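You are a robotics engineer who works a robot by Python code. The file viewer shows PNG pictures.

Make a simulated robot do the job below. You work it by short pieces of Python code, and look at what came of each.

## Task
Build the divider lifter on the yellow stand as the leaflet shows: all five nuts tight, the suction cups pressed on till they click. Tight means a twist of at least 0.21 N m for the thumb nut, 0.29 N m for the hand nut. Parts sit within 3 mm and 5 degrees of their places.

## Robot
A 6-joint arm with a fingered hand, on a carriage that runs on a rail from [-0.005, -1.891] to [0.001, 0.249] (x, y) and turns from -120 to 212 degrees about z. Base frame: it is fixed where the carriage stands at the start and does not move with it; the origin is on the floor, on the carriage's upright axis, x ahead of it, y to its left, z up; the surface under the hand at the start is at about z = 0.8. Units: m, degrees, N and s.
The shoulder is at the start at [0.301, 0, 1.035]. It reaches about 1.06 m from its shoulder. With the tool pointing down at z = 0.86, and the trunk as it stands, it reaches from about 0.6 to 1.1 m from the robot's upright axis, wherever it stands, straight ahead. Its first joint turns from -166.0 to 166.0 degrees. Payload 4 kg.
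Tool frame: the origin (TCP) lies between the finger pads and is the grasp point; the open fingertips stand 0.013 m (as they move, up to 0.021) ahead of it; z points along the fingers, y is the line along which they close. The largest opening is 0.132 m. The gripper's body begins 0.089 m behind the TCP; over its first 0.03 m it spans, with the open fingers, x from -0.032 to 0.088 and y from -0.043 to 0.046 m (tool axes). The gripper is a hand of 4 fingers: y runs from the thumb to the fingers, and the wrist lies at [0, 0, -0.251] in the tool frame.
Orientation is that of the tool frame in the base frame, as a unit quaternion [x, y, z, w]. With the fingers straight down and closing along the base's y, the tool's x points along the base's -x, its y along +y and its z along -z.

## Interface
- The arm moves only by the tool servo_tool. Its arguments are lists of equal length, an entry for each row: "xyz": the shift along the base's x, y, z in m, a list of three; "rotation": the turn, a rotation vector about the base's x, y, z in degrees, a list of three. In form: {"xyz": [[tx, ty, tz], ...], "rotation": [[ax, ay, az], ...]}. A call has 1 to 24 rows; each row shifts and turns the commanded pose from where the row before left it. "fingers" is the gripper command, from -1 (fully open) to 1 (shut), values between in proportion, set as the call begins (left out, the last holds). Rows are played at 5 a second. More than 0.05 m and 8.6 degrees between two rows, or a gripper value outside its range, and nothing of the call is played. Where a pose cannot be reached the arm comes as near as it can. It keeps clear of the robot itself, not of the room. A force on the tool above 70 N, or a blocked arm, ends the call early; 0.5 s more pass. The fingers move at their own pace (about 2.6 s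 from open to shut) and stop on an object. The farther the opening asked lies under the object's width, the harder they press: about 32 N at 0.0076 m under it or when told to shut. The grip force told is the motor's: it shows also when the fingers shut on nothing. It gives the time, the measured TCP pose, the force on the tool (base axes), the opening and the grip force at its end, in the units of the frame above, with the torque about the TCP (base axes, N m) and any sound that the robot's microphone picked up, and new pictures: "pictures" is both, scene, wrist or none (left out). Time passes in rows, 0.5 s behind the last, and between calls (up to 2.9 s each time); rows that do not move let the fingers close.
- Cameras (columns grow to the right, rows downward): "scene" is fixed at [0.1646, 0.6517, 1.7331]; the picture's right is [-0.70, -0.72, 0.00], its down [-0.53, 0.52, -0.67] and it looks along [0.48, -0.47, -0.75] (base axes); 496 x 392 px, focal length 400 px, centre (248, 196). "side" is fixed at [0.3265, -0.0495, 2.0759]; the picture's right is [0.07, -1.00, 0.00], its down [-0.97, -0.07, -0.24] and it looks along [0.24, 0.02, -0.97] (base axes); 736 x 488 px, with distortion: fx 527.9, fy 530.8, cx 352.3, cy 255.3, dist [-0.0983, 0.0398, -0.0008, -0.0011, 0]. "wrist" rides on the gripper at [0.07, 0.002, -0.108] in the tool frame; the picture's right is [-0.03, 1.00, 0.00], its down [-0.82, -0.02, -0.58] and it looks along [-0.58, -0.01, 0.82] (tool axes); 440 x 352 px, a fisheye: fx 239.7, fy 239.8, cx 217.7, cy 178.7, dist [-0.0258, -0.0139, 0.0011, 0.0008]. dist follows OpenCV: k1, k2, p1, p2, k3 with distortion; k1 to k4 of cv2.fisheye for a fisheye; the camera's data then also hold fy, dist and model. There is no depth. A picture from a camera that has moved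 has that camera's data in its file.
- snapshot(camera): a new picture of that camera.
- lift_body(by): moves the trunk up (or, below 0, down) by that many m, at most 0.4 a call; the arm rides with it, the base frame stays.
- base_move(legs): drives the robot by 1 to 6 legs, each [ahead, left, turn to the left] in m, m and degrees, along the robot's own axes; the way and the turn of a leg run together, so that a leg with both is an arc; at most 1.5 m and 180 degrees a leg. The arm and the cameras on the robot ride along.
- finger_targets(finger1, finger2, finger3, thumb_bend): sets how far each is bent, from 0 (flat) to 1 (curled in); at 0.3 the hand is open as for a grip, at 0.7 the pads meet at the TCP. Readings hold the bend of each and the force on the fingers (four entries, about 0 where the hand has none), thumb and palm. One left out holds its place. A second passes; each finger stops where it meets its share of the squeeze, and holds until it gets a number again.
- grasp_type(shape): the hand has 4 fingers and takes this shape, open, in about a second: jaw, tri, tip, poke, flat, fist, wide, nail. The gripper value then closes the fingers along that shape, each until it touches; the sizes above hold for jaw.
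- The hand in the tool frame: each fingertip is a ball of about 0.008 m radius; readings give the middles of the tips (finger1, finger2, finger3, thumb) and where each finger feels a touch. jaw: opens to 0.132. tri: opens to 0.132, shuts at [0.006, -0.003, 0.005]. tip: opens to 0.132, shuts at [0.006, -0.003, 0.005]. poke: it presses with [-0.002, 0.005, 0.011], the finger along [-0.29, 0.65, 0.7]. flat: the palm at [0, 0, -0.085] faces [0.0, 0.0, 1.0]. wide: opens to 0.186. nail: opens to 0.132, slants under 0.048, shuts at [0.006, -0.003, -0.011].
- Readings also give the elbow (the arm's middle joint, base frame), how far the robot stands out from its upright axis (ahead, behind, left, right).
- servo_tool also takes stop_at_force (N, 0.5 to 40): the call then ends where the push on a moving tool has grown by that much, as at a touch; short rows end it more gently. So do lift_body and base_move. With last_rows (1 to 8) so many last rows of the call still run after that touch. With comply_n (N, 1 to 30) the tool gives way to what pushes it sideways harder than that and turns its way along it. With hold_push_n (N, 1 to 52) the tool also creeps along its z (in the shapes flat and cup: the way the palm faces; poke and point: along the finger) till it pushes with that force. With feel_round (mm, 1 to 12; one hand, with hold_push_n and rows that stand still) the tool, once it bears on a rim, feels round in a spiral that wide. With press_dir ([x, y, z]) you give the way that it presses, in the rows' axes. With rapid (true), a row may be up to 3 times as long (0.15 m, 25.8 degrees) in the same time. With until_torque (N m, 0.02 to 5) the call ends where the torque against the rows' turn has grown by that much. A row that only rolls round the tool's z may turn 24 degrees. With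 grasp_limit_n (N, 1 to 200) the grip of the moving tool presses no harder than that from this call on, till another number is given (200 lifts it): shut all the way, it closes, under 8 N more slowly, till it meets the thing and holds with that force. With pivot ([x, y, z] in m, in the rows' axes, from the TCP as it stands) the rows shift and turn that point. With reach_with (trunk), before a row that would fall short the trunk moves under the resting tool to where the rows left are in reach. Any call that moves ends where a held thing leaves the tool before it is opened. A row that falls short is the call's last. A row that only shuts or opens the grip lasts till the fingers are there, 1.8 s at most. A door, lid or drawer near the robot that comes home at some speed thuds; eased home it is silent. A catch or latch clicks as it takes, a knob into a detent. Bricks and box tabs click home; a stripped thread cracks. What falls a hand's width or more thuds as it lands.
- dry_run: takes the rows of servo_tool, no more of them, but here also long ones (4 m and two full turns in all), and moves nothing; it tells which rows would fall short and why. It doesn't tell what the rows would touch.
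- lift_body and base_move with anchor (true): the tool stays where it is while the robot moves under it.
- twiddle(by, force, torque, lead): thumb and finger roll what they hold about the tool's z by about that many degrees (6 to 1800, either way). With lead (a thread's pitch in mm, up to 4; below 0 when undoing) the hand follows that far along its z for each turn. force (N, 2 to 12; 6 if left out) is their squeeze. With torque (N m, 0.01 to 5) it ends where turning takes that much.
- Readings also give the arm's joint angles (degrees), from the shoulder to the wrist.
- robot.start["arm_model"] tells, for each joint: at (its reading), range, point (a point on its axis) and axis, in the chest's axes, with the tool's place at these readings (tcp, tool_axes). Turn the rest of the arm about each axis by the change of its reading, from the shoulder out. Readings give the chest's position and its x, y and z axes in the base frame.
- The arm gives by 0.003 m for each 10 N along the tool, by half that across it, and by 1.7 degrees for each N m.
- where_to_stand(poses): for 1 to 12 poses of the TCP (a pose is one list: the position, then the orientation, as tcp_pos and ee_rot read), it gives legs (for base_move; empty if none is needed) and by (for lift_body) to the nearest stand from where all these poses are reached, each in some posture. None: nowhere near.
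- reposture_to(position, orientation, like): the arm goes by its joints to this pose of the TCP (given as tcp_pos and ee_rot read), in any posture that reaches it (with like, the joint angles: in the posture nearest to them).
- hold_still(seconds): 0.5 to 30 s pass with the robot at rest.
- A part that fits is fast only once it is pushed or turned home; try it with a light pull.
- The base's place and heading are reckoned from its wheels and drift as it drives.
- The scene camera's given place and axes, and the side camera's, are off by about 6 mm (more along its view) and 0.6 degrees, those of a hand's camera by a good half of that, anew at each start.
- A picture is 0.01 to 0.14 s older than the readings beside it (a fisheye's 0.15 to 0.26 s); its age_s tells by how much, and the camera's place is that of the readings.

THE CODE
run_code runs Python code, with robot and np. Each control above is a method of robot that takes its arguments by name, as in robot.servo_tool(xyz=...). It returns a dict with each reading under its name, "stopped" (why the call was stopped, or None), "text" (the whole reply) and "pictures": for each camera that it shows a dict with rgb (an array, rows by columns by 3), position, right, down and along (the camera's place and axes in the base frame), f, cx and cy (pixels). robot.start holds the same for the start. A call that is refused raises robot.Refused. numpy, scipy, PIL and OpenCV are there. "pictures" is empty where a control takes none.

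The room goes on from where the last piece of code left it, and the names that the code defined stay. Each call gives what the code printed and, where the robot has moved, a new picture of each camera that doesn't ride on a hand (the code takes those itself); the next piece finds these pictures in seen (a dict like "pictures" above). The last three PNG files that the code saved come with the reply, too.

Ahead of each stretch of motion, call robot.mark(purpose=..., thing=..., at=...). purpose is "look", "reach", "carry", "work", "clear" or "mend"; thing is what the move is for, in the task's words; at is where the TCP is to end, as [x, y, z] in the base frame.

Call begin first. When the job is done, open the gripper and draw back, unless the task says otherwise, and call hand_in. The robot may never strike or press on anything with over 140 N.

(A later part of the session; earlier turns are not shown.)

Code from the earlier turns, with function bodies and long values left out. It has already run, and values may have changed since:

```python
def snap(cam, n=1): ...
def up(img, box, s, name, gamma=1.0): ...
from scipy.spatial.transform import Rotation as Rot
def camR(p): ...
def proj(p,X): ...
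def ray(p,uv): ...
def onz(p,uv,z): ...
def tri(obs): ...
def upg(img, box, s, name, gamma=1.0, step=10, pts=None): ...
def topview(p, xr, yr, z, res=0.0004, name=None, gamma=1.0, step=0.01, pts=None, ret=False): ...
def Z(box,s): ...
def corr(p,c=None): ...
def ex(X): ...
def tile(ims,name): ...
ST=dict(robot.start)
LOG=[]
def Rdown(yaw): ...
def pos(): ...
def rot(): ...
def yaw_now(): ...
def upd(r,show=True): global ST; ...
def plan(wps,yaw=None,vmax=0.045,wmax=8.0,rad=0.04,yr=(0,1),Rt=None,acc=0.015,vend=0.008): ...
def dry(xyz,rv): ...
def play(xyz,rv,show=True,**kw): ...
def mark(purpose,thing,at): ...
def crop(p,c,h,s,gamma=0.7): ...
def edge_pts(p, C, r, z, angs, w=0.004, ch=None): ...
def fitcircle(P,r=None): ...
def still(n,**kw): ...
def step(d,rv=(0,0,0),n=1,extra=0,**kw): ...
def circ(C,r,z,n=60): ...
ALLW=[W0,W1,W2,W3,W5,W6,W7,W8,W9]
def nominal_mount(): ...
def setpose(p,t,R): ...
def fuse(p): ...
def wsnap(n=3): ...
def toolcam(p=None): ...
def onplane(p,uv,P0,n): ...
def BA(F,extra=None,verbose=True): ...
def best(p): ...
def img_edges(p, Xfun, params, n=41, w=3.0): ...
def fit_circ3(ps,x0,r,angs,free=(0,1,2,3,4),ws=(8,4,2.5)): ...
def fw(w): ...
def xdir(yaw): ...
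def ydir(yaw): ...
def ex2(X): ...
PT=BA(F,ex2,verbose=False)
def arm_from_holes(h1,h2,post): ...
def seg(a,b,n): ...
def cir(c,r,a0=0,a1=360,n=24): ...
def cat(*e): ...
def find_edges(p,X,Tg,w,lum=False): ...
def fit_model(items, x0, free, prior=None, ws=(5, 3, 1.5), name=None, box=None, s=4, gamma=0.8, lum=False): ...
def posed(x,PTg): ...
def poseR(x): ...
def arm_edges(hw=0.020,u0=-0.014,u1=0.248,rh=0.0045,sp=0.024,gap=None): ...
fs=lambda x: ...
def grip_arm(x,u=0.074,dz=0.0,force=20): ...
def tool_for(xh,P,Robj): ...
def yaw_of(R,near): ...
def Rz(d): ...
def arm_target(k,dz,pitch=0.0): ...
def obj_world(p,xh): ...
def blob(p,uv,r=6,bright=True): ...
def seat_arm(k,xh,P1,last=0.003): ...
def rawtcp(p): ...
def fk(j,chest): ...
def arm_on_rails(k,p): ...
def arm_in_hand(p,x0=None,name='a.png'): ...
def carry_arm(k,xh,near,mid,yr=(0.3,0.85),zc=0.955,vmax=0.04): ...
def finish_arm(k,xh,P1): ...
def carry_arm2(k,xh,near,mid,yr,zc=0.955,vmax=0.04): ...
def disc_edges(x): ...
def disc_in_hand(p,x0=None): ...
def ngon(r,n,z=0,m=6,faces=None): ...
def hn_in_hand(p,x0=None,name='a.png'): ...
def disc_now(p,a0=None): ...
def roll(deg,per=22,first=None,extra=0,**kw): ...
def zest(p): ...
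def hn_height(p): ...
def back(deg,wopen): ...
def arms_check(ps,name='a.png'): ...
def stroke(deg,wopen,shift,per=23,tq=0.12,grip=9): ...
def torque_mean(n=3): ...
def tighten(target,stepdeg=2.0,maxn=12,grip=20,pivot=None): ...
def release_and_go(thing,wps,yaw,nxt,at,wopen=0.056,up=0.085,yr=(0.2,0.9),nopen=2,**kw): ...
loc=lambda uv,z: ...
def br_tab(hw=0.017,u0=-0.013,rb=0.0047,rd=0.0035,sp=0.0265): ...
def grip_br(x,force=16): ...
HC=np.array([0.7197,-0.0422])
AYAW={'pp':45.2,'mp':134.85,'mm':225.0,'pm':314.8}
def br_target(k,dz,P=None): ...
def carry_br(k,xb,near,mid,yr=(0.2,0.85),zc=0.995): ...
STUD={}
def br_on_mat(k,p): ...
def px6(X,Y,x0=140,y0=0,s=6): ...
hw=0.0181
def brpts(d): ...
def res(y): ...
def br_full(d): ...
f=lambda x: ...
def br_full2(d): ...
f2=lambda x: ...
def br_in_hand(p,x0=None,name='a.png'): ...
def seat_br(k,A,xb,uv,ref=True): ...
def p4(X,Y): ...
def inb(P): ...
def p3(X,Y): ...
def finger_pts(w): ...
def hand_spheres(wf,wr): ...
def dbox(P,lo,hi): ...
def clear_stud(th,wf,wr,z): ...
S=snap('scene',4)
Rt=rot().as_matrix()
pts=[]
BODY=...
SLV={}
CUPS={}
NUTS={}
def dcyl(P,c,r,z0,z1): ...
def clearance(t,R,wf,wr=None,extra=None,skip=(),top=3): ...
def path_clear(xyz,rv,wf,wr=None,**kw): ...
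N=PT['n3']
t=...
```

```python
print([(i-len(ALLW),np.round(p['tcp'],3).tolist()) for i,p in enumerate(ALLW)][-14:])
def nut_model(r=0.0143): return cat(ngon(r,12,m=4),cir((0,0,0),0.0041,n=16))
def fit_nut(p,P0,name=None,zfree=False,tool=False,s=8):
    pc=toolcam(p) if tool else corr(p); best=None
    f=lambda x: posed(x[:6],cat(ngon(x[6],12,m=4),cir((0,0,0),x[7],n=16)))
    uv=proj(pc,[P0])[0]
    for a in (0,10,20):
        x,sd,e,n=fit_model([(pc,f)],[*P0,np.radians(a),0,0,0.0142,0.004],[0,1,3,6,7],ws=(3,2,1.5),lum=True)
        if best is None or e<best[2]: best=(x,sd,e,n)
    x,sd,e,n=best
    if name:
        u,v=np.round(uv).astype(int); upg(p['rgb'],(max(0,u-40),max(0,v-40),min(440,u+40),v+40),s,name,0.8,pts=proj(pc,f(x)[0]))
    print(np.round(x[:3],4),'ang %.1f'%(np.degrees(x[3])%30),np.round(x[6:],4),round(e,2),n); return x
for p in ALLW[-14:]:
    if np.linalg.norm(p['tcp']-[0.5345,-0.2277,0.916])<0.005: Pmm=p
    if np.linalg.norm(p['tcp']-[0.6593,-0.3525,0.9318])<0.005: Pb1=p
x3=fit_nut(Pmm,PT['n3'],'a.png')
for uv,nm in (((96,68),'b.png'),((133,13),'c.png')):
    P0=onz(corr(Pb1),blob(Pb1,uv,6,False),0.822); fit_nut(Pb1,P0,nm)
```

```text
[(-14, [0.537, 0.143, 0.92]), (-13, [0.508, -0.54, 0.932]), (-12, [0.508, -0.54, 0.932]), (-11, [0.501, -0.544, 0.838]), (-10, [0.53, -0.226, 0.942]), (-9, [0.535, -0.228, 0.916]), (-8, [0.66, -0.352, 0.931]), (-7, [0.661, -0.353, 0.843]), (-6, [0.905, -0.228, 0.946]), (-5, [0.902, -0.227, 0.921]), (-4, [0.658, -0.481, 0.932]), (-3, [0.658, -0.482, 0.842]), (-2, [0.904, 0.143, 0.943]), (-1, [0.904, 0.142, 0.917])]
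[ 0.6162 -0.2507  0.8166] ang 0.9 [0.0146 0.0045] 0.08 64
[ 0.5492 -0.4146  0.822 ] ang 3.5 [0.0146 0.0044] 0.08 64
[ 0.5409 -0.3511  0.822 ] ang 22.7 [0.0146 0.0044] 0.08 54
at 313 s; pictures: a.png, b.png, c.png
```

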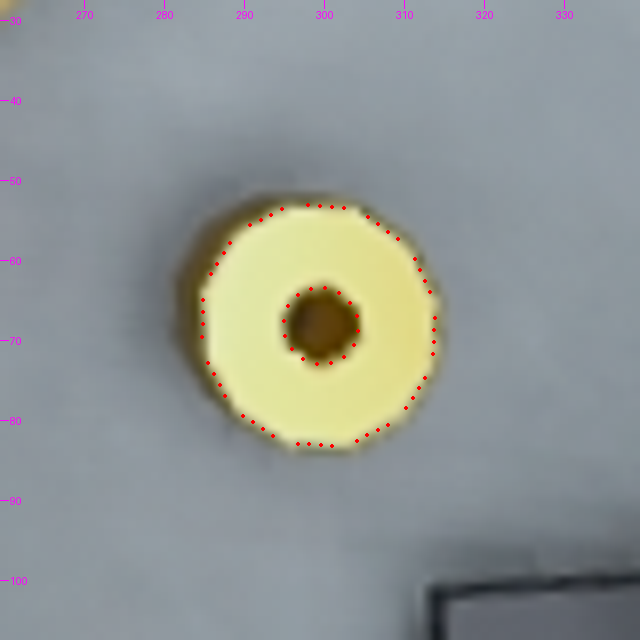

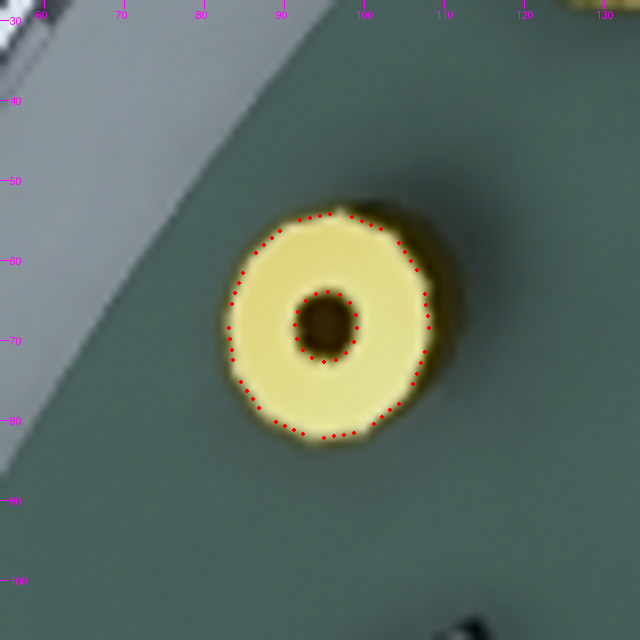

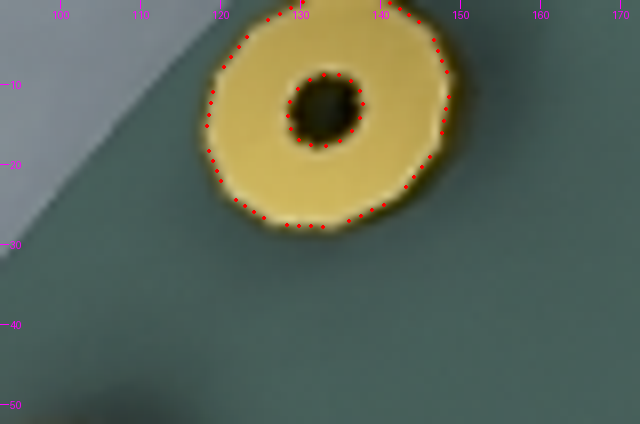

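```python
def go_free(wps,yaw,w,thing,at,first=None,yr=(0.2,0.85),rad=0.03,minc=6,skip=(),wr=None,extra=None,purpose='reach',vend=0.004,Rt=None,**kw):
    xyz,rv=plan(wps,yaw=yaw,yr=yr,rad=rad,vend=vend,wmax=8.4,Rt=Rt)
    pc_=path_clear(xyz,rv,w,wr,skip=skip,extra=extra); n=len(xyz)
    t='every row'
    if n<=24: t=dry(xyz,rv)['text'].split('\n')[0]
    else:
        m=n//2*2; t=dry(np.r_[xyz[:m:2]+xyz[1:m:2],xyz[m:]],np.r_[rv[:m:2]+rv[1:m:2],rv[m:]])['text'].split('\n')[0]
    print(t,n,pc_)
    if 'every row' not in t or pc_[0][1][0]<minc: print('NOT MOVED'); return False
    if first: first()
    mark(purpose,thing,at)
    if n!=24: xyz=np.r_[xyz,np.zeros((1,3))]; rv=np.r_[rv,np.zeros((1,3))]; r=play(xyz,rv,**kw)
    else: r=play(xyz,rv,**kw); upd(robot.hold_still(seconds=0.5),False)
    return not r['stopped']
def letgo(thing,w,up,n=2):
    def f():
        mark('clear',thing,pos()+[0,0,up]); still(n,fingers=fw(w)); print(ST['finger forces'])
    return f
def nut_tcp(N,yw,z): return np.r_[np.array(N[:2])-0.018*xdir(yw)[:2],z]
G=nut_tcp(x3,105.9,0.8142); p0=pos()
ok=go_free([[p0[0],p0[1],1.015],[G[0],G[1],1.005],G+[0,0,0.03]],105.9,0.042,'thumb nut',G,first=letgo('gripper bracket',0.042,0.1),yr=(0.14,0.72),skip=('blockpp',),minc=3,rad=0.02)
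if ok:
    A=wsnap(4); xn=fit_nut(A,x3[:3],'a.png'); upg(A['rgb'],(0,0,440,352),2,'b.png',0.7,step=20)
```

```text
every row is in reach 25 [('jawpp', (4.5, 2)), ('armmm', (19.5, 24)), ('blockmm', (21.6, 22)), ('jawmm', (23.1, 20))]
t 315.4 pos [0.9032, 0.143, 0.9172] yaw 225.9 tilt [0.8 0.8] F [0.3, 0.2, -0.9] T [-0.01, -0.03, 0.0] w 0.0421 g 0.1 stop None
   | mean force: [-0.13, 0.01, 0.24]
   | joints allow a turn about the tool's z of: [290.0, -50.0]
[0.0, 0.1, 0.0, 0.0, 0.0, 0.0]
t 318.5 pos [0.7365, -0.101, 1.0067] yaw 147.8 tilt [ 0.6 -0. ] F [0.4, 0.0, -0.1] T [-0.02, -0.02, -0.02] w 0.0425 g 0.0 stop None
   | joints allow a turn about the tool's z of: [240.0, -100.0]
t 321.5 pos [0.6207, -0.2713, 0.8414] yaw 105.8 tilt [0.3 0. ] F [0.0, -0.2, 0.1] T [0.0, -0.01, 0.01] w 0.0425 g 0.0 stop None
   | joints allow a turn about the tool's z of: [230.0, -110.0]
[ 0.6163 -0.2519  0.8166] ang 2.3 [0.0145 0.0047] 0.11 64
at 322 s; pictures: scene, side, a.png, b.png
```

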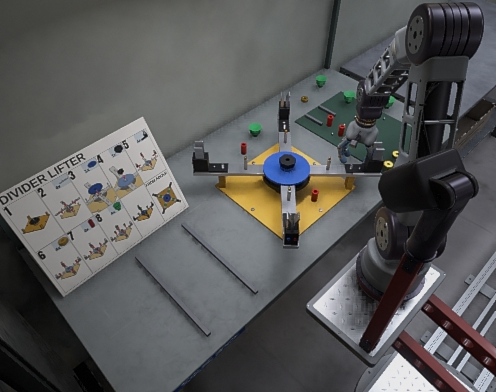

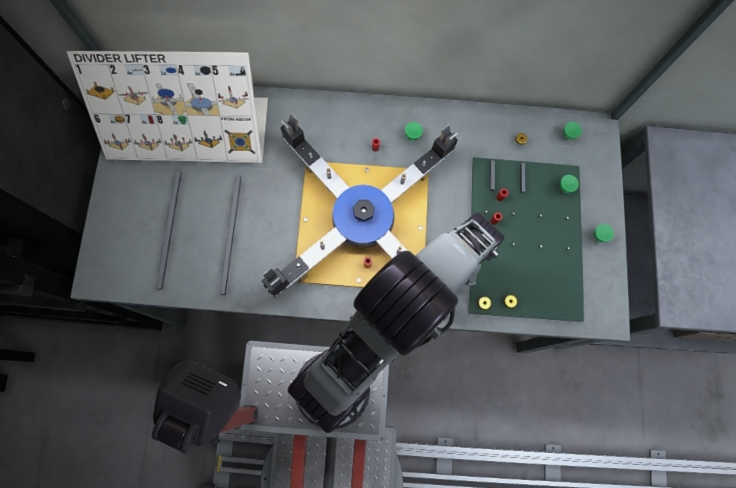

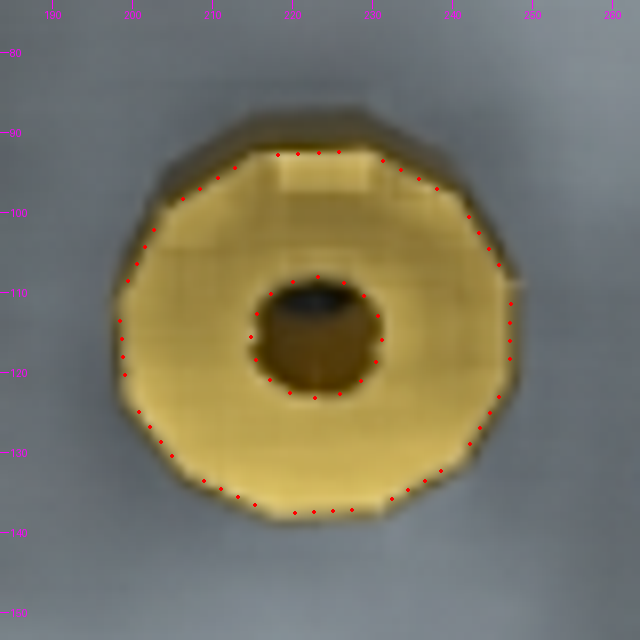

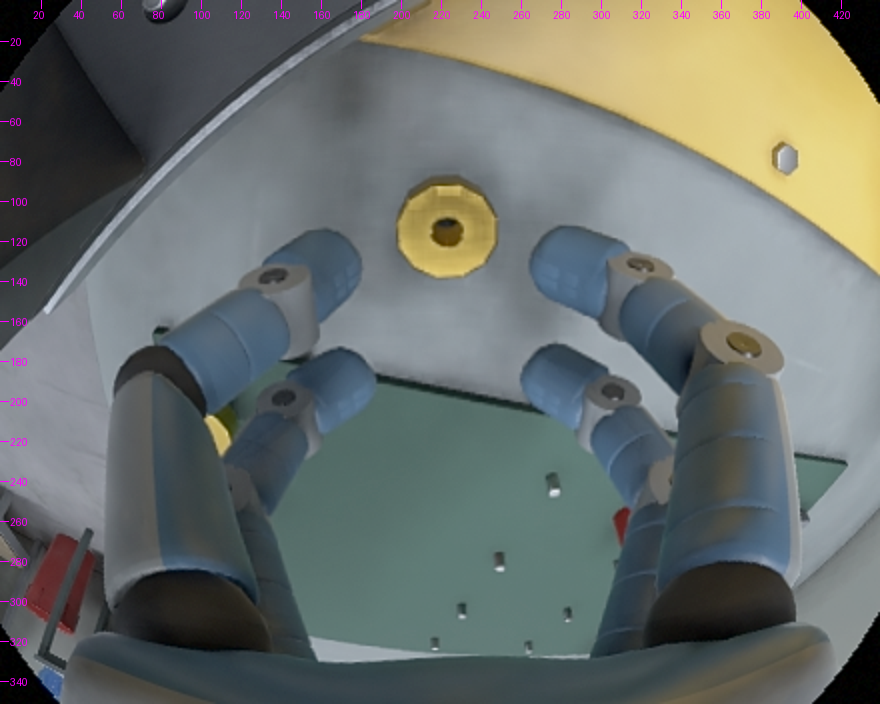

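```python
def nut_tcp(N,yw,z,px=0.018): return np.r_[np.array(N[:2])-(Rdown(yw).as_matrix()@[px,0.001,0])[:2],z]
def pinch_nut(xn,z,force=8):
    yw=np.degrees(xn[3])+15; yw+=30*np.round((yaw_now()-yw)/30)
    G=nut_tcp(xn,yw,z); mark('reach','thumb nut',G)
    xyz,rv=plan([G+[0,0,0.012],G],yaw=yw,yr=(0,0.5),vmax=0.01,vend=0.002,rad=0.005); r=play(xyz,rv)
    if r['stopped']: return None,None
    still(3,fingers=1,grasp_limit_n=force); print(ST['fingertips'],ST['finger forces'])
    A=wsnap(4); P0=A['R'].T@(xn[:3]-A['tcp'])
    return A,nut_in_hand(A,P0)
def nut_in_hand(A,P0,name='a.png'):
    tc=toolcam(A); uv=blob(A,proj(tc,[P0])[0],11,False); P0=onz(tc,uv,P0[2])
    f=lambda x: posed(x[:6],cat(ngon(0.0145,12,m=6,faces=[0,1,4,5,6,7,10,11]),cir((0,0,0),x[6],n=24)))
    f=lambda x: posed(x[:6],cat(ngon(0.0145,12,m=6),cir((0,0,0),x[6],n=24)))
    z0=P0[2]
    x,sd,e,n=fit_model([(tc,f)],[*P0,np.radians(15),0,0,0.0046],[0,1,2,3,4,5,6],ws=(3,2,1.5),lum=False,name=name,box=(160,80,290,200),s=7,prior=lambda z:[(z[2]-z0)/0.001,z[4]/0.02,z[5]/0.02])
    print('nut in tool',np.round(x[:3],4),np.round(np.degrees(x[3:6]),1),np.round(x[6],4),np.round(np.degrees(sd[4:6]),1),round(e,2),n); return x
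A,xh=pinch_nut(xn,0.815)
```

```text
t 322.7 pos [0.6201, -0.2683, 0.8157] yaw 107.4 tilt [-0.1 -0.1] F [-0.5, 0.6, 0.7] T [-0.01, 0.01, -0.01] w 0.0425 g 0.0 stop None
   | joints allow a turn about the tool's z of: [230.0, -110.0]
t 324.4 pos [0.6201, -0.2683, 0.8158] yaw 107.4 tilt [-0.1 -0.1] F [-0.7, -0.7, -0.3] T [-0.01, 0.01, 0.0] w 0.0191 g 1.0 stop None
   | mean force: [-0.03, 0.16, 0.19]
   | joints allow a turn about the tool's z of: [230.0, -110.0]
[[0.0178, 0.0239, 0.0044], [-0.0184, 0.009, 0.0062], [-0.0182, -0.0086, 0.0055], [0.0198, -0.0224, 0.005]] [0.1, 0.0, 0.0, 0.0, 0.2, 0.0]
nut in tool [ 0.0175  0.0009 -0.001 ] [14.6 -1.2  0.8] 0.0047 [0.4 0.4] 0.1 96
at 324 s; pictures: scene, side, a.png
```

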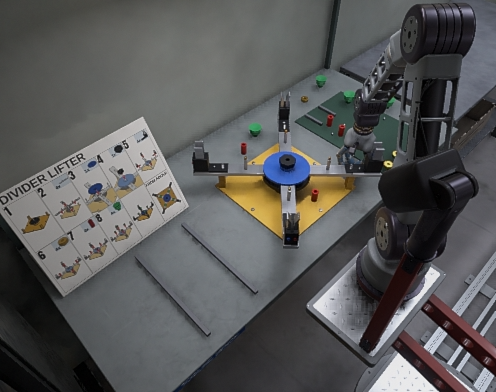

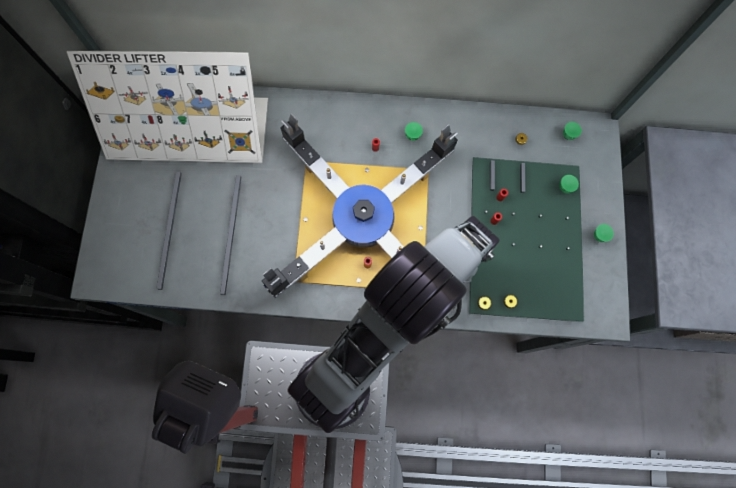

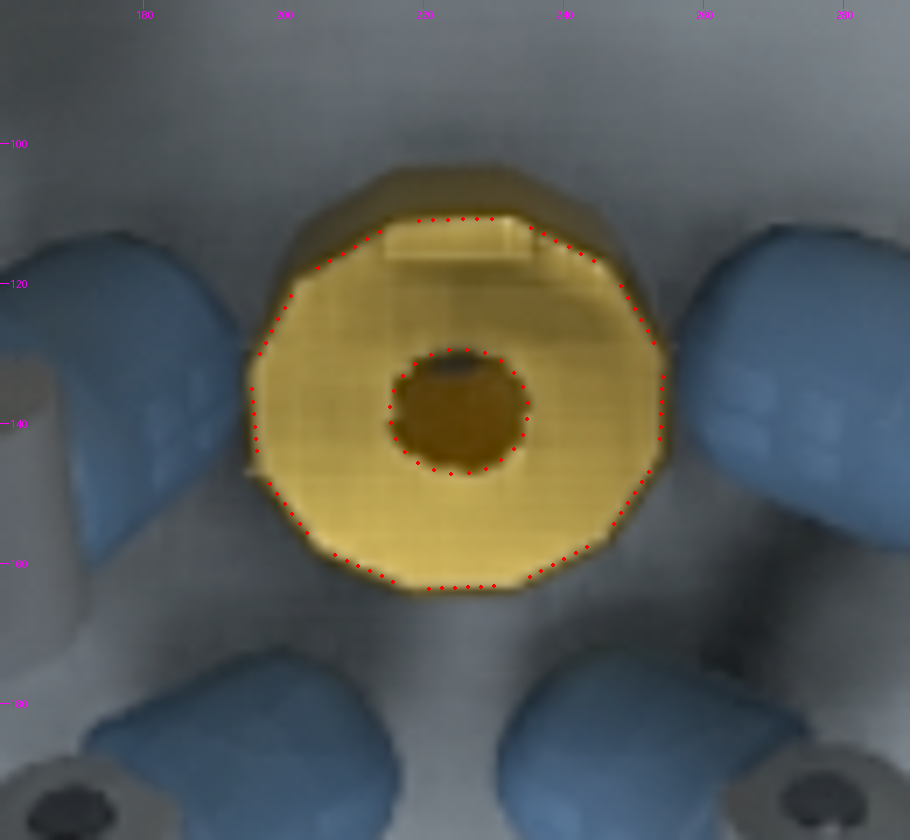

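```python
upd(robot.hold_still(seconds=0.5)); print(ST['fingertips'],ST['finger forces'])
A=wsnap(4); xh=nut_in_hand(A,xh[:3])
```

```text
t 324.9 pos [0.62, -0.2682, 0.8159] yaw 107.4 tilt [-0.1 -0.1] F [0.4, 0.3, 0.5] T [0.02, -0.01, 0.03] w 0.0155 g 6.8 stop None
   | mean force: [0.11, 0.13, 0.34]
   | touch: [[0.0176, 0.0159, 0.0048], -, -, [0.0168, -0.0141, 0.005]]
[[0.0174, 0.0233, 0.0052], [-0.0182, 0.0076, 0.0064], [-0.0179, -0.0074, 0.0063], [0.0178, -0.0205, 0.0046]] [1.0, 0.0, 0.0, 0.0, 1.0, 0.1]
nut in tool [ 0.0176  0.0012 -0.0013] [14.1 -0.7  1.1] 0.0047 [0.4 0.4] 0.12 96
at 325 s; pictures: scene, side, a.png
```

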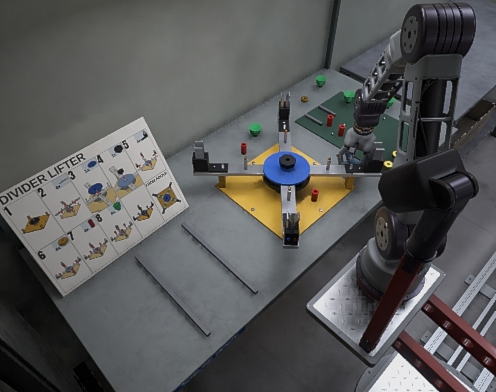

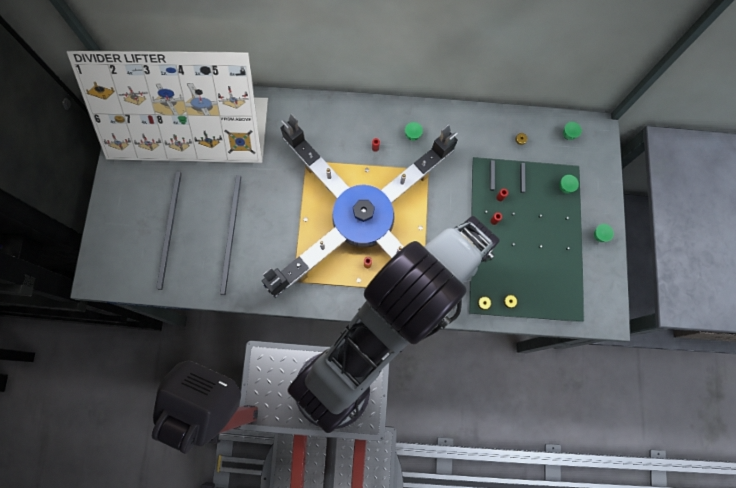

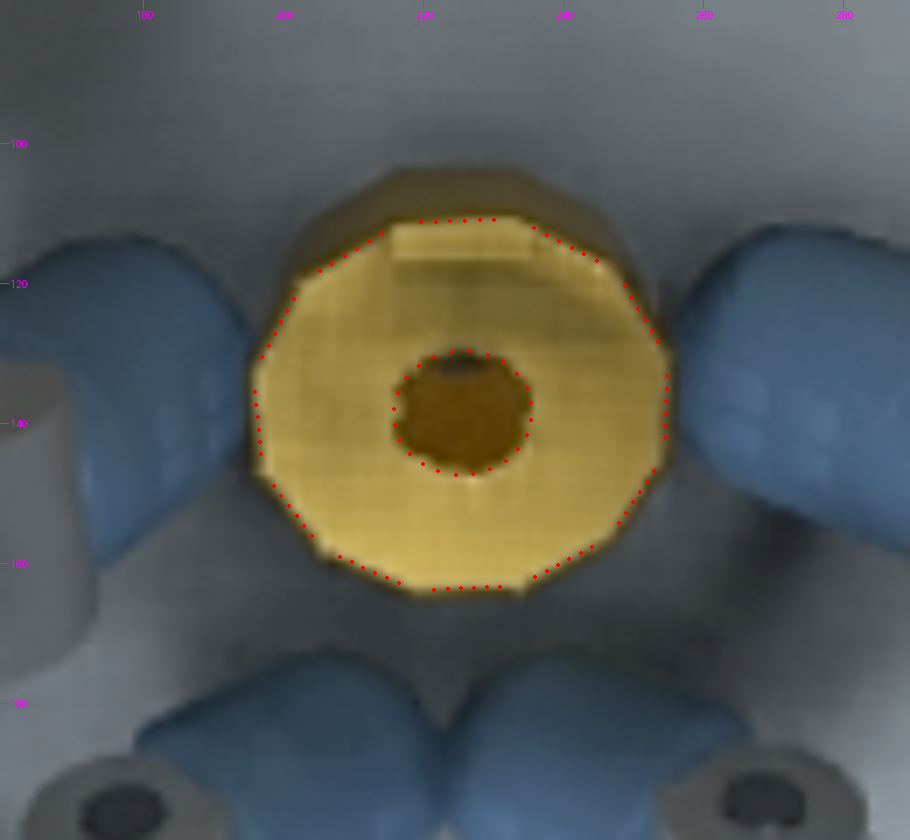

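```python
for r in LOG:
    ff=r.get('finger forces')
    if ff and ff[0]>0.5 and ff[1]<0.4 and ff[2]<0.4: print(r['clock'],r['tcp_pos'],r['width'],r['grip_force'],ff,r['shape'],[t[1] for t in r['fingertips']])
p=robot.snapshot(camera='wrist'); print(p['clock'],p['finger forces'],p['grip_force'],p['width'])
```

```text
24.4 [0.7476, -0.2509, 0.8306] 0.1066 6.9 [3.4, 0.0, 0.1, 0.1, 0.0, 0.0] wide [0.0563, 0.0546, -0.049, -0.0555]
46.6 [0.9259, -0.2562, 0.8354] 0.0091 2.8 [3.2, 0.0, 0.0, 0.1, 3.0, 0.1] tip [0.0172, 0.0061, -0.0065, -0.0151]
49.2 [0.9426, -0.0733, 0.8353] 0.0091 5.3 [4.6, 0.0, 0.0, 0.0, 4.3, 0.0] tip [0.0166, 0.006, -0.0065, -0.0141]
69.6 [0.5208, -0.1858, 0.8142] 0.0162 6.9 [5.0, 0.0, 0.0, 0.1, 5.0, 0.1] tip [0.0198, 0.0064, -0.0067, -0.0187]
71.8 [0.523, -0.3498, 0.8226] 0.0157 7.1 [6.0, 0.1, 0.0, 0.1, 5.9, 0.1] tip [0.0198, 0.0064, -0.0067, -0.0187]
72.8 [0.5215, -0.3501, 0.8215] 0.0157 7.5 [6.0, 0.0, 0.1, 0.0, 5.9, 0.0] tip [0.0198, 0.0064, -0.0067, -0.0187]
73.2 [0.5215, -0.3501, 0.821] 0.0163 6.9 [6.5, 0.0, 0.0, 0.0, 6.5, 0.0] tip [0.0198, 0.0064, -0.0067, -0.0187]
75.7 [0.5215, -0.3505, 0.8211] 0.0412 2.4 [2.3, 0.1, 0.1, 0.0, 0.5, 0.0] tip [0.032, 0.0281, -0.0271, -0.0287]
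324.9 [0.62, -0.2682, 0.8159] 0.0155 6.8 [1.0, 0.0, 0.0, 0.0, 1.0, 0.1] jaw [0.0233, 0.0076, -0.0074, -0.0205]
Traceback (most recent call last):
  File "code108", line 5, in <module>
    p=robot.snapshot(camera='wrist'); print(p['clock'],p['finger forces'],p['grip_force'],p['width'])
                                            ~^^^^^^^^^
KeyError: 'clock'
at 325 s; pictures: none, as the robot has not moved
```

```python
still(2,fingers=1,grasp_limit_n=9); print(ST['fingertips'],ST['finger forces'])
A=wsnap(4); xh=nut_in_hand(A,xh[:3])
```

```text
t 325.6 pos [0.6201, -0.2683, 0.8156] yaw 107.4 tilt [-0.1 -0.1] F [-1.2, -0.4, -0.7] T [0.0, -0.02, -0.03] w 0.0161 g 9.4 stop None
   | mean force: [-0.12, 0.26, 0.32]
   | touch: [[0.018, 0.0159, 0.0057], -, -, [0.0169, -0.0141, 0.0048]]
   | joints allow a turn about the tool's z of: [230.0, -110.0]
[[0.018, 0.0223, 0.0042], [-0.0181, 0.0055, 0.0042], [-0.0183, -0.006, 0.0042], [0.0172, -0.0198, 0.005]] [7.4, 0.1, 0.1, 0.0, 6.8, 0.1]
nut in tool [ 0.0168  0.001  -0.0014] [11.6 -1.5  0.7] 0.0048 [0.4 0.4] 0.1 96
at 326 s; pictures: scene, side, a.png
```

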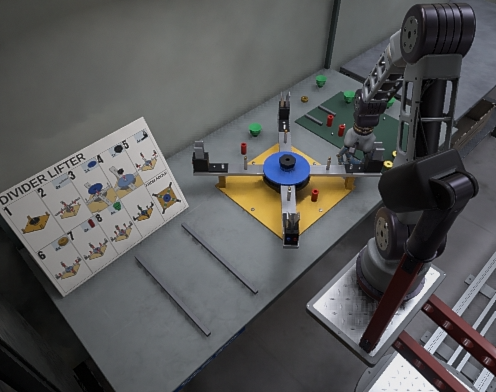

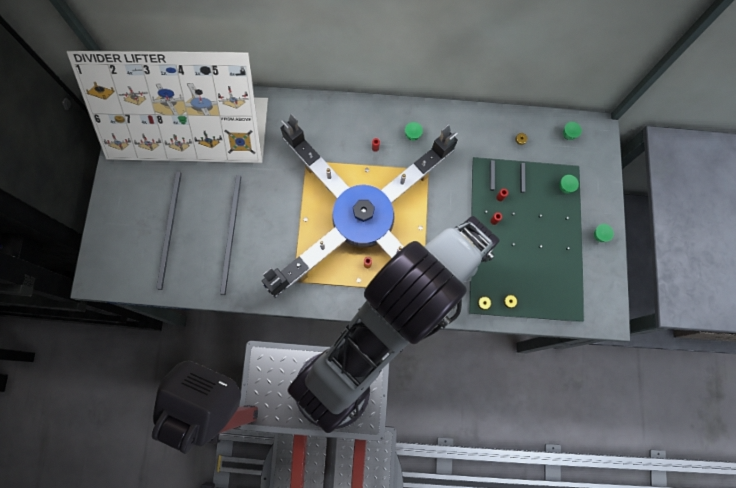

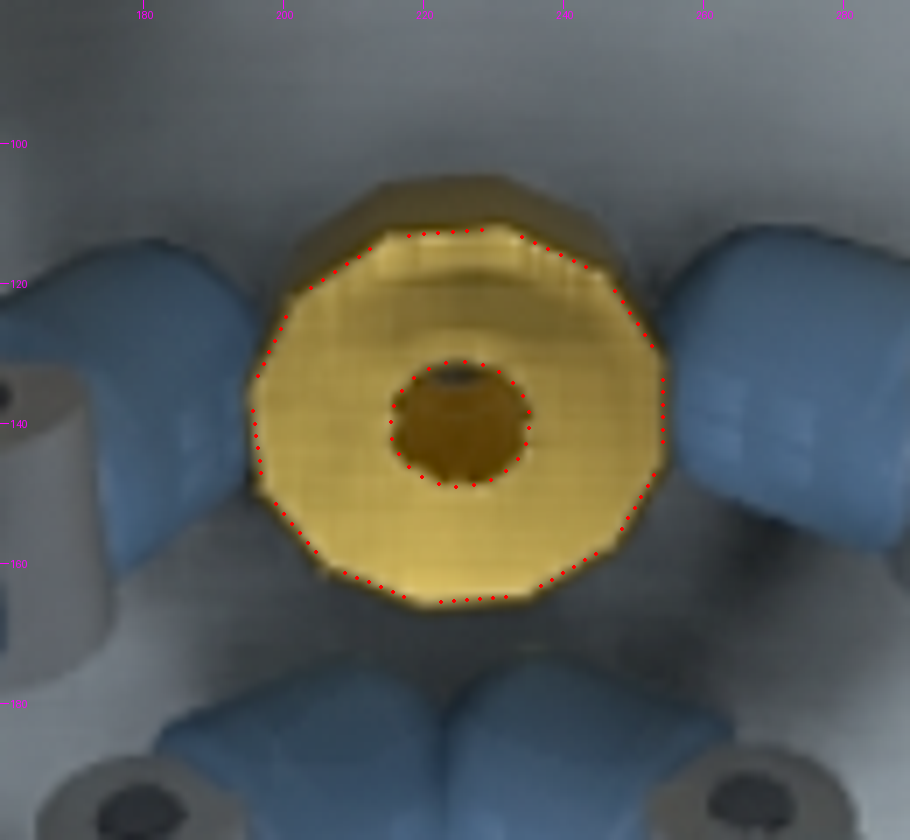

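```python
ST_={'pp':np.array([0.8576,0.0971]),'pm':np.array([0.8570,-0.1806]),'mp':np.array([0.5825,0.0968]),'mm':np.array([0.5820,-0.1805])}
def nut_sph(xh): return np.array([[xh[0],xh[1],xh[2]+0.008,0.0145]])
def over_stud(k,xh,yw,gap,S=None):
    S=ST_[k] if S is None else S; R=Rdown(yw).as_matrix()
    return np.r_[S[:2],0.901+gap+0.016]-R@xh[:3]
def see_stud(k,A,name='b.png'):
    a=AYAW[k]; pc=corr(A); H=np.r_[ST_[k],0.888]
    m=lambda: cat(cir((0.027,0,0),0.0035,n=20),seg((-0.0156,-hw*.8,0),(-0.0156,hw*.8,0),8),seg((-0.012,hw,0),(0.04,hw,0),20),seg((-0.012,-hw,0),(0.04,-hw,0),20),seg((0.0433,-hw*.8,0),(0.0433,hw*.8,0),10))
    upg(A['rgb'],(130,30,320,220),5,name,0.7,pts=np.r_[proj(pc,posed(np.r_[H,np.radians(a),0,0],m())[0]),proj(pc,[np.r_[ST_[k],0.901],np.r_[ST_[k]+0.027*xdir(a)[:2],0.889]])])
yw=AYAW['pp']+42; T=over_stud('pp',xh,yw,0.007); p0=pos()
ok=go_free([[p0[0],p0[1],0.968],[T[0],T[1],0.968],T],yw,0.026,'thumb nut',T-[0,0,0.015],wr=0.0,extra=nut_sph(xh),purpose='carry',skip=('studpp',),rad=0.03,vend=0.003,minc=5)
if ok:
    print(ST['finger forces']); A=wsnap(4); xh=nut_in_hand(A,xh[:3]); see_stud('pp',A); upg(A['rgb'],(0,0,440,352),2,'c.png',0.7,step=20)
```

```text
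every row is in reach 17 [('blockpp', (9.8, 16)), ('postpp', (19.0, 12)), ('armmm', (20.8, 0)), ('blockmm', (23.8, 1))]
t 329.6 pos [0.8584, 0.079, 0.9222] yaw 87.1 tilt [0. 0.] F [0.0, -0.1, -0.5] T [0.01, 0.01, 0.01] w 0.0155 g 9.2 stop None
   | touch: [[0.0172, 0.0161, 0.0058], -, -, [0.0171, -0.0142, 0.0054]]
   | joints allow a turn about the tool's z of: [160.0, -180.0]
[7.0, 0.1, 0.0, 0.0, 6.7, 0.1]
nut in tool [ 0.0161  0.001  -0.0007] [11.2  0.3  0.8] 0.0047 [0.4 0.5] 0.12 94
at 330 s; pictures: scene, side, a.png, b.png, c.png
```

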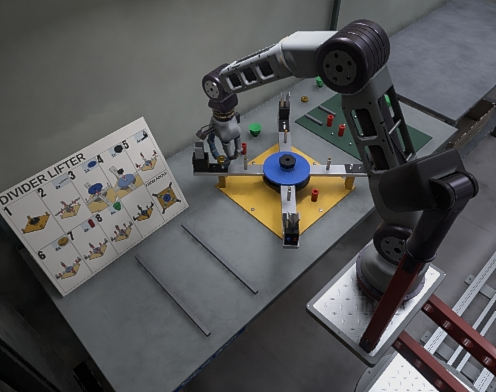

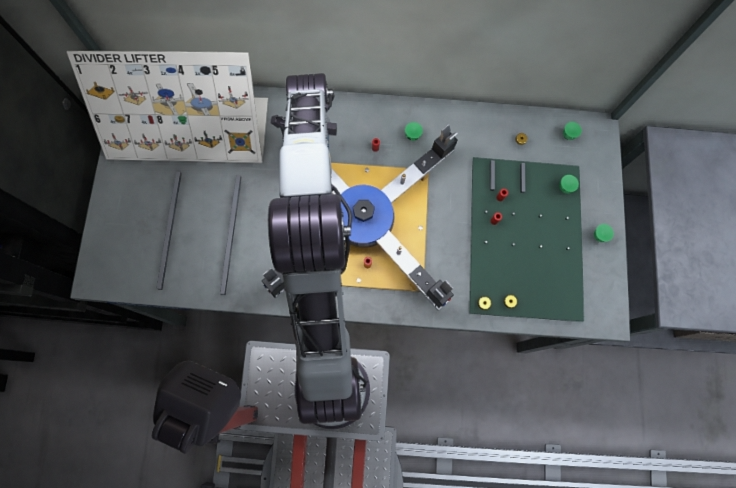

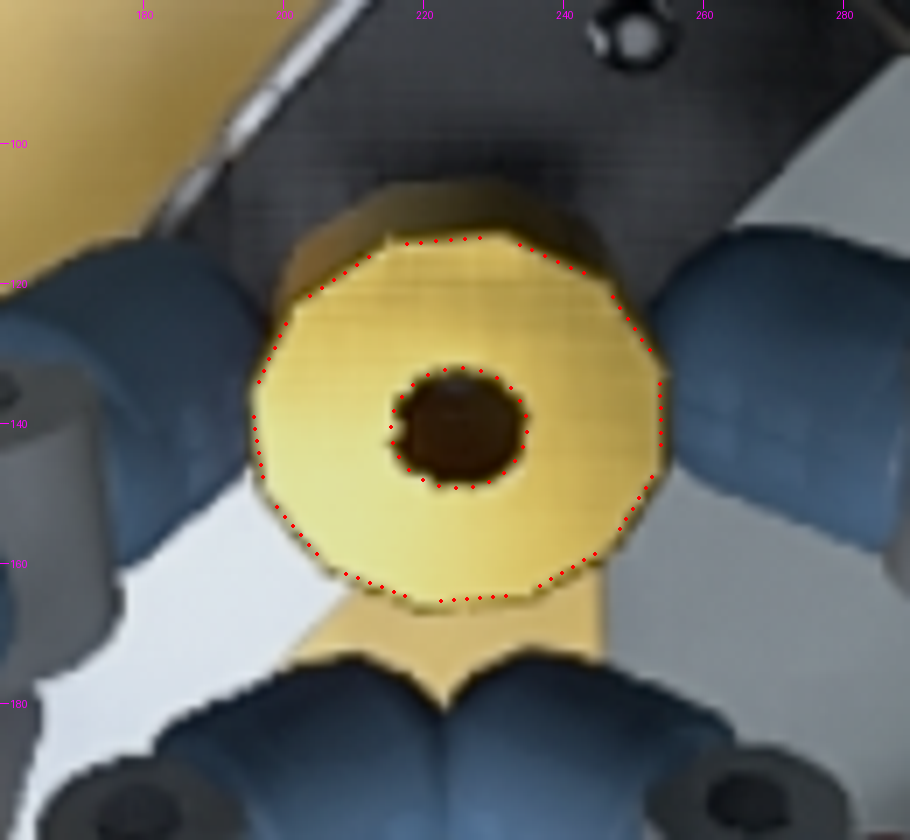

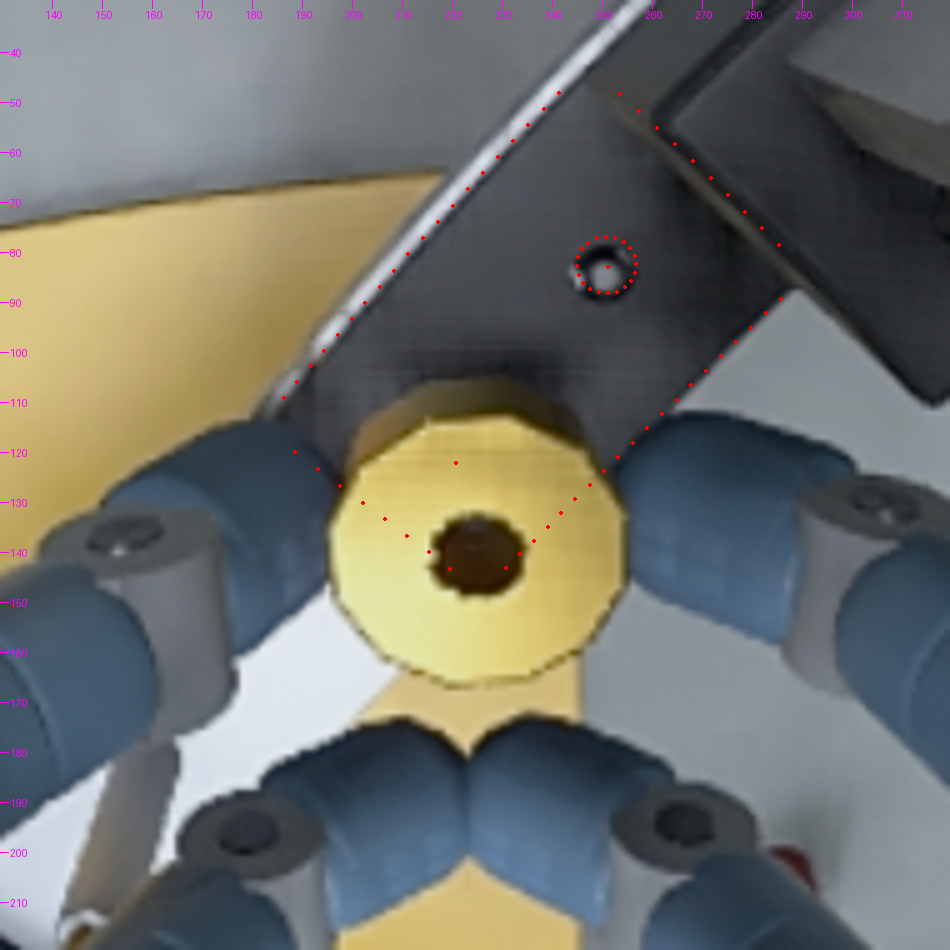

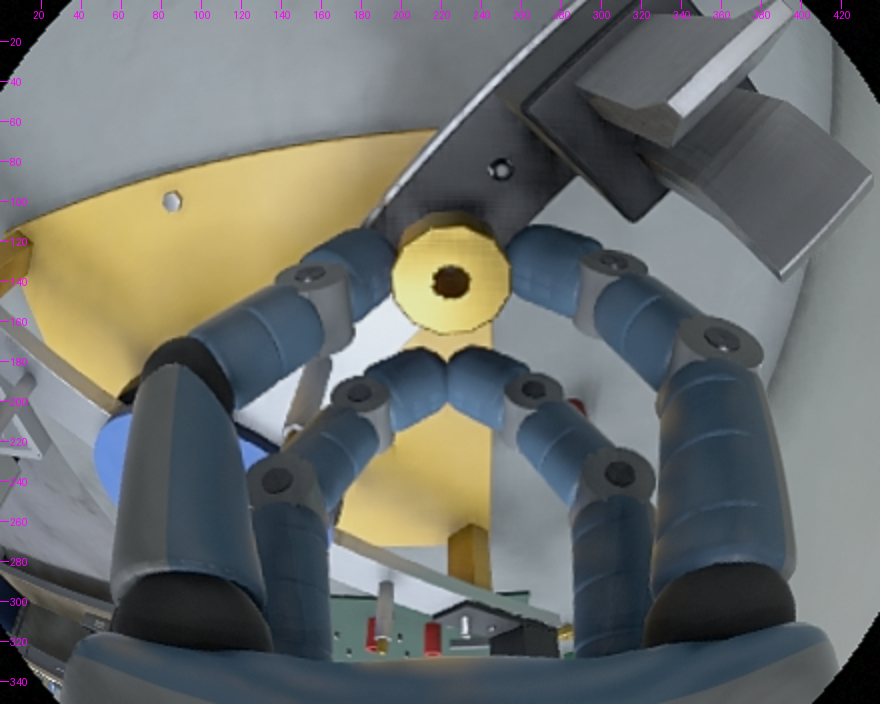

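```python
for p in ALLW[-10:]:
    if np.linalg.norm(p['tcp']-[0.904,0.142,0.917])<0.004: Ppp=p
u1=blob(Ppp,(223.8,83.3),4); us=blob(Ppp,(224.6,37.3),8); u2=blob(A,(250.3,84.6),4); print(u1,us,u2)
for z in (0.886,0.888,0.890,0.892,0.894):
    D1=onz(corr(Ppp),u1,z); S1=onz(corr(Ppp),us,0.901); D2=onz(corr(A),u2,z)
    print(z,np.round(D1,4),np.round(D2,4),'sp',np.round((D1-S1)[:2]@Rz(AYAW['pp'])[:2,:2],4),'stud',np.round(D2-D1+S1,4))
print('nut axis',A['tcp']+A['R']@xh[:3],A['tcp'])
```

```text
[224.32693323  83.24233386] [224.63638595  37.37746599] [250.55593395  84.95583075]
0.886 [0.8767 0.1169 0.886 ] [0.8766 0.1143 0.886 ] sp [0.0276 0.0001] stud [0.8573 0.0946 0.901 ]
0.888 [0.8764 0.1165 0.888 ] [0.8764 0.1148 0.888 ] sp [0.0271 0.0001] stud [0.8574 0.0955 0.901 ]
0.89 [0.8761 0.1161 0.89  ] [0.8762 0.1152 0.89  ] sp [0.0266 0.    ] stud [0.8575 0.0964 0.901 ]
0.892 [0.8758 0.1157 0.892 ] [0.8759 0.1157 0.892 ] sp [ 0.0261 -0.    ] stud [0.8575 0.0972 0.901 ]
0.894 [0.8755 0.1153 0.894 ] [0.8757 0.1162 0.894 ] sp [ 0.0256 -0.0001] stud [0.8576 0.0981 0.901 ]
nut axis [0.85946239 0.09593264 0.92258864] [0.85769592 0.07990638 0.92184703]
at 330 s; pictures: none, as the robot has not moved
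```

```python
def stud_from(k,A,uv=None):
    pc=corr(A); d=0.0266*xdir(AYAW[k])
    if uv is None: uv=proj(pc,[np.r_[ST_[k],0.890]+d])[0]
    uv=blob(A,uv,4.5); uv=blob(A,uv,4); return onz(pc,uv,0.890)-d,uv
def lower_nut(k,A,xh,S,depth=0.010):
    N=A['tcp']+A['R']@xh[:3]; d=np.r_[(S-N)[:2],0]; gap=N[2]-0.016-0.901; print('shift',d,'gap',gap)
    mark('carry','thumb nut',pos()+d-[0,0,gap+0.006])
    n=int(np.ceil(depth/0.0015))
    xyz=[d*0.6-[0,0,(gap-0.002)*0.4],d*0.4-[0,0,(gap-0.002)*0.6],[0,0,-0.001]]+[[0,0,-0.0015]]*n
    r=play(xyz,np.zeros((len(xyz),3)),stop_at_force=3)
    upd(robot.hold_still(seconds=0.5),False); print(ST['mean force'],ST['finger forces'])
    B=wsnap(4); xh=nut_in_hand(B,xh[:3]); N=B['tcp']+B['R']@xh[:3]; print('nut top',N,'on stud by',0.901+0.016-N[2],'stud',stud_from(k,B))
    return B,xh
S,uv=stud_from('pp',A); print(S,uv)
A,xh=lower_nut('pp',A,xh,S)
```

```text
[0.85741819 0.09637142 0.89      ] [250.55593395  84.95583075]
shift [-0.0020442   0.00043877  0.        ] gap 0.0055886410456396085
t 332.1 pos [0.855, 0.0808, 0.9083] yaw 87.1 tilt [0. 0.] F [0.1, 1.3, 1.2] T [0.0, -0.05, 0.01] w 0.0156 g 9.0 stop None
   | touch: [[0.0168, 0.0156, 0.0053], -, -, [0.017, -0.0127, 0.0047]]
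   | joints allow a turn about the tool's z of: [160.0, -180.0]
[0.34, 0.93, 1.75] [7.9, 0.0, 0.0, 0.0, 7.4, 0.0]
nut in tool [ 0.0157  0.0008 -0.0011] [10.5 -0.2  0.3] 0.0048 [0.4 0.4] 0.1 96
nut top [0.85678703 0.0961222  0.90894131] on stud by 0.008058686364528889 stud (array([0.85696571, 0.09660105, 0.89      ]), array([257.84615117,  91.54458377]))
at 333 s; pictures: scene, side, a.png
```

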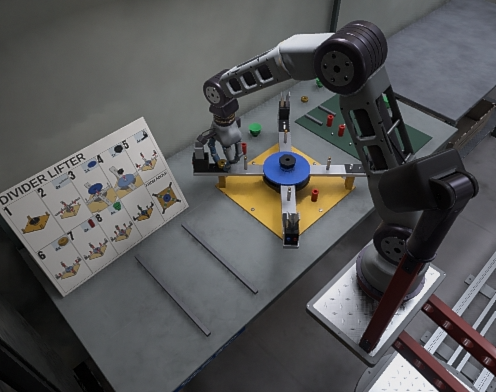

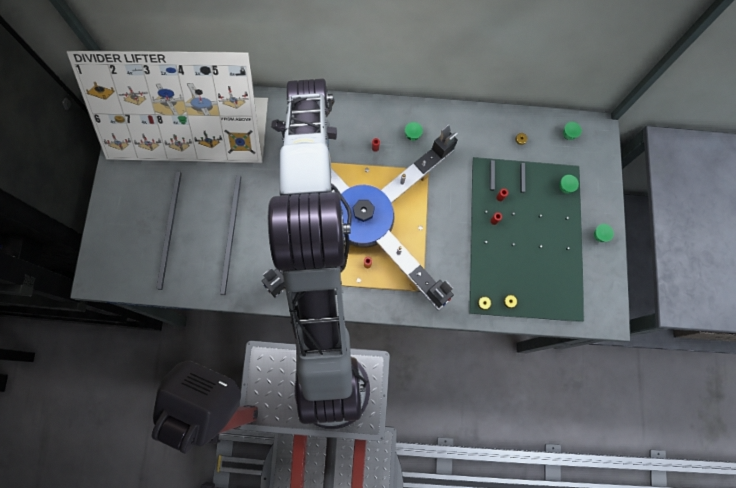

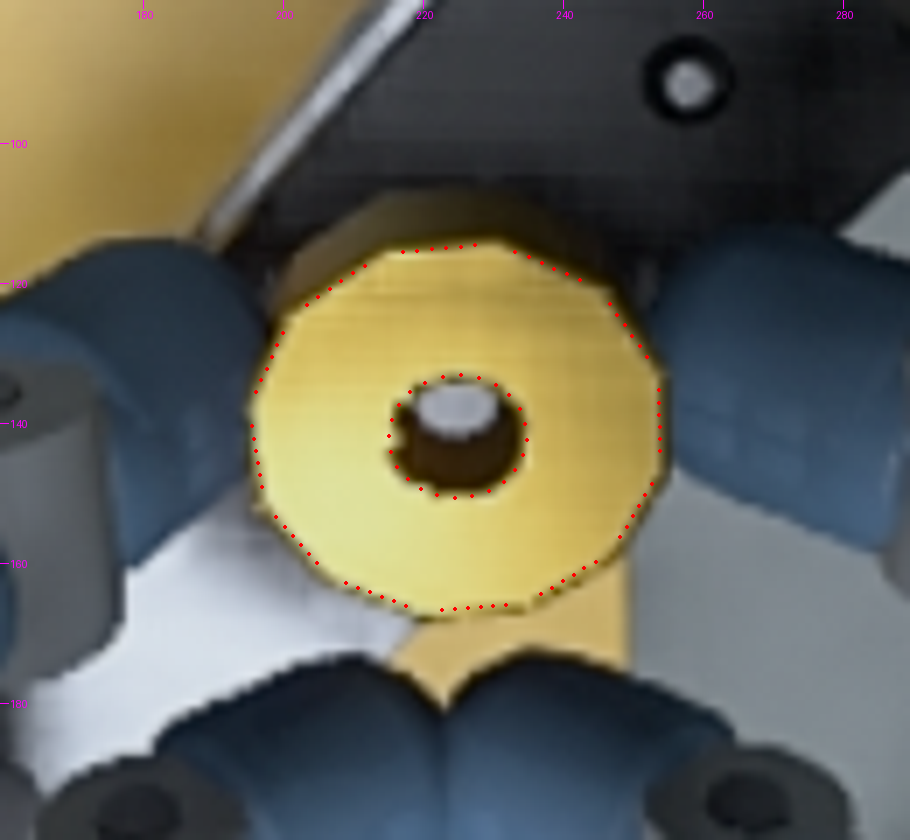

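```python
def piv(xh): return [round(float(v),5) for v in rot().as_matrix()@np.r_[xh[:2],0.005]]
def tz_about(r,pv): return r['torque'][2]-np.cross(pv,r['wrist_force'])[2]
mark('work','thumb nut',over_stud('pp',xh,AYAW['pp']-42,-0.009))
r=play(np.zeros((11,3)),[[0,0,-8.4]]*10+[[0,0,0]],pivot=piv(xh),hold_push_n=2,until_torque=0.15)
print(ST['finger forces'],tz_about(r,piv(xh)))
A=wsnap(4); xh=nut_in_hand(A,xh[:3]); N=A['tcp']+A['R']@xh[:3]; print('nut top',N,'stud',stud_from('pp',A)); upg(A['rgb'],(0,0,440,352),2,'c.png',0.7,step=20)
```

```text
t 335.3 pos [0.8411, 0.0964, 0.9068] yaw 3.1 tilt [-0.   0.1] F [1.2, -0.1, 2.3] T [0.06, -0.03, 0.02] w 0.0156 g 9.0 stop None
   | touch: [[0.0187, 0.016, 0.0039], -, -, [0.0172, -0.0133, 0.0053]]
   | joints allow a turn about the tool's z of: [70.0, -270.0]
[7.7, 0.0, 0.0, 0.1, 7.5, 0.0] 0.021592
nut in tool [ 0.016   0.0008 -0.0024] [ 7.6 -2.1 -1.4] 0.0046 [0.5 0.5] 0.29 96
nut top [0.85700952 0.09637269 0.90894106] stud (array([0.85729182, 0.09664571, 0.89      ]), array([188.57024009,  93.00167065]))
at 335 s; pictures: scene, side, a.png, c.png
```

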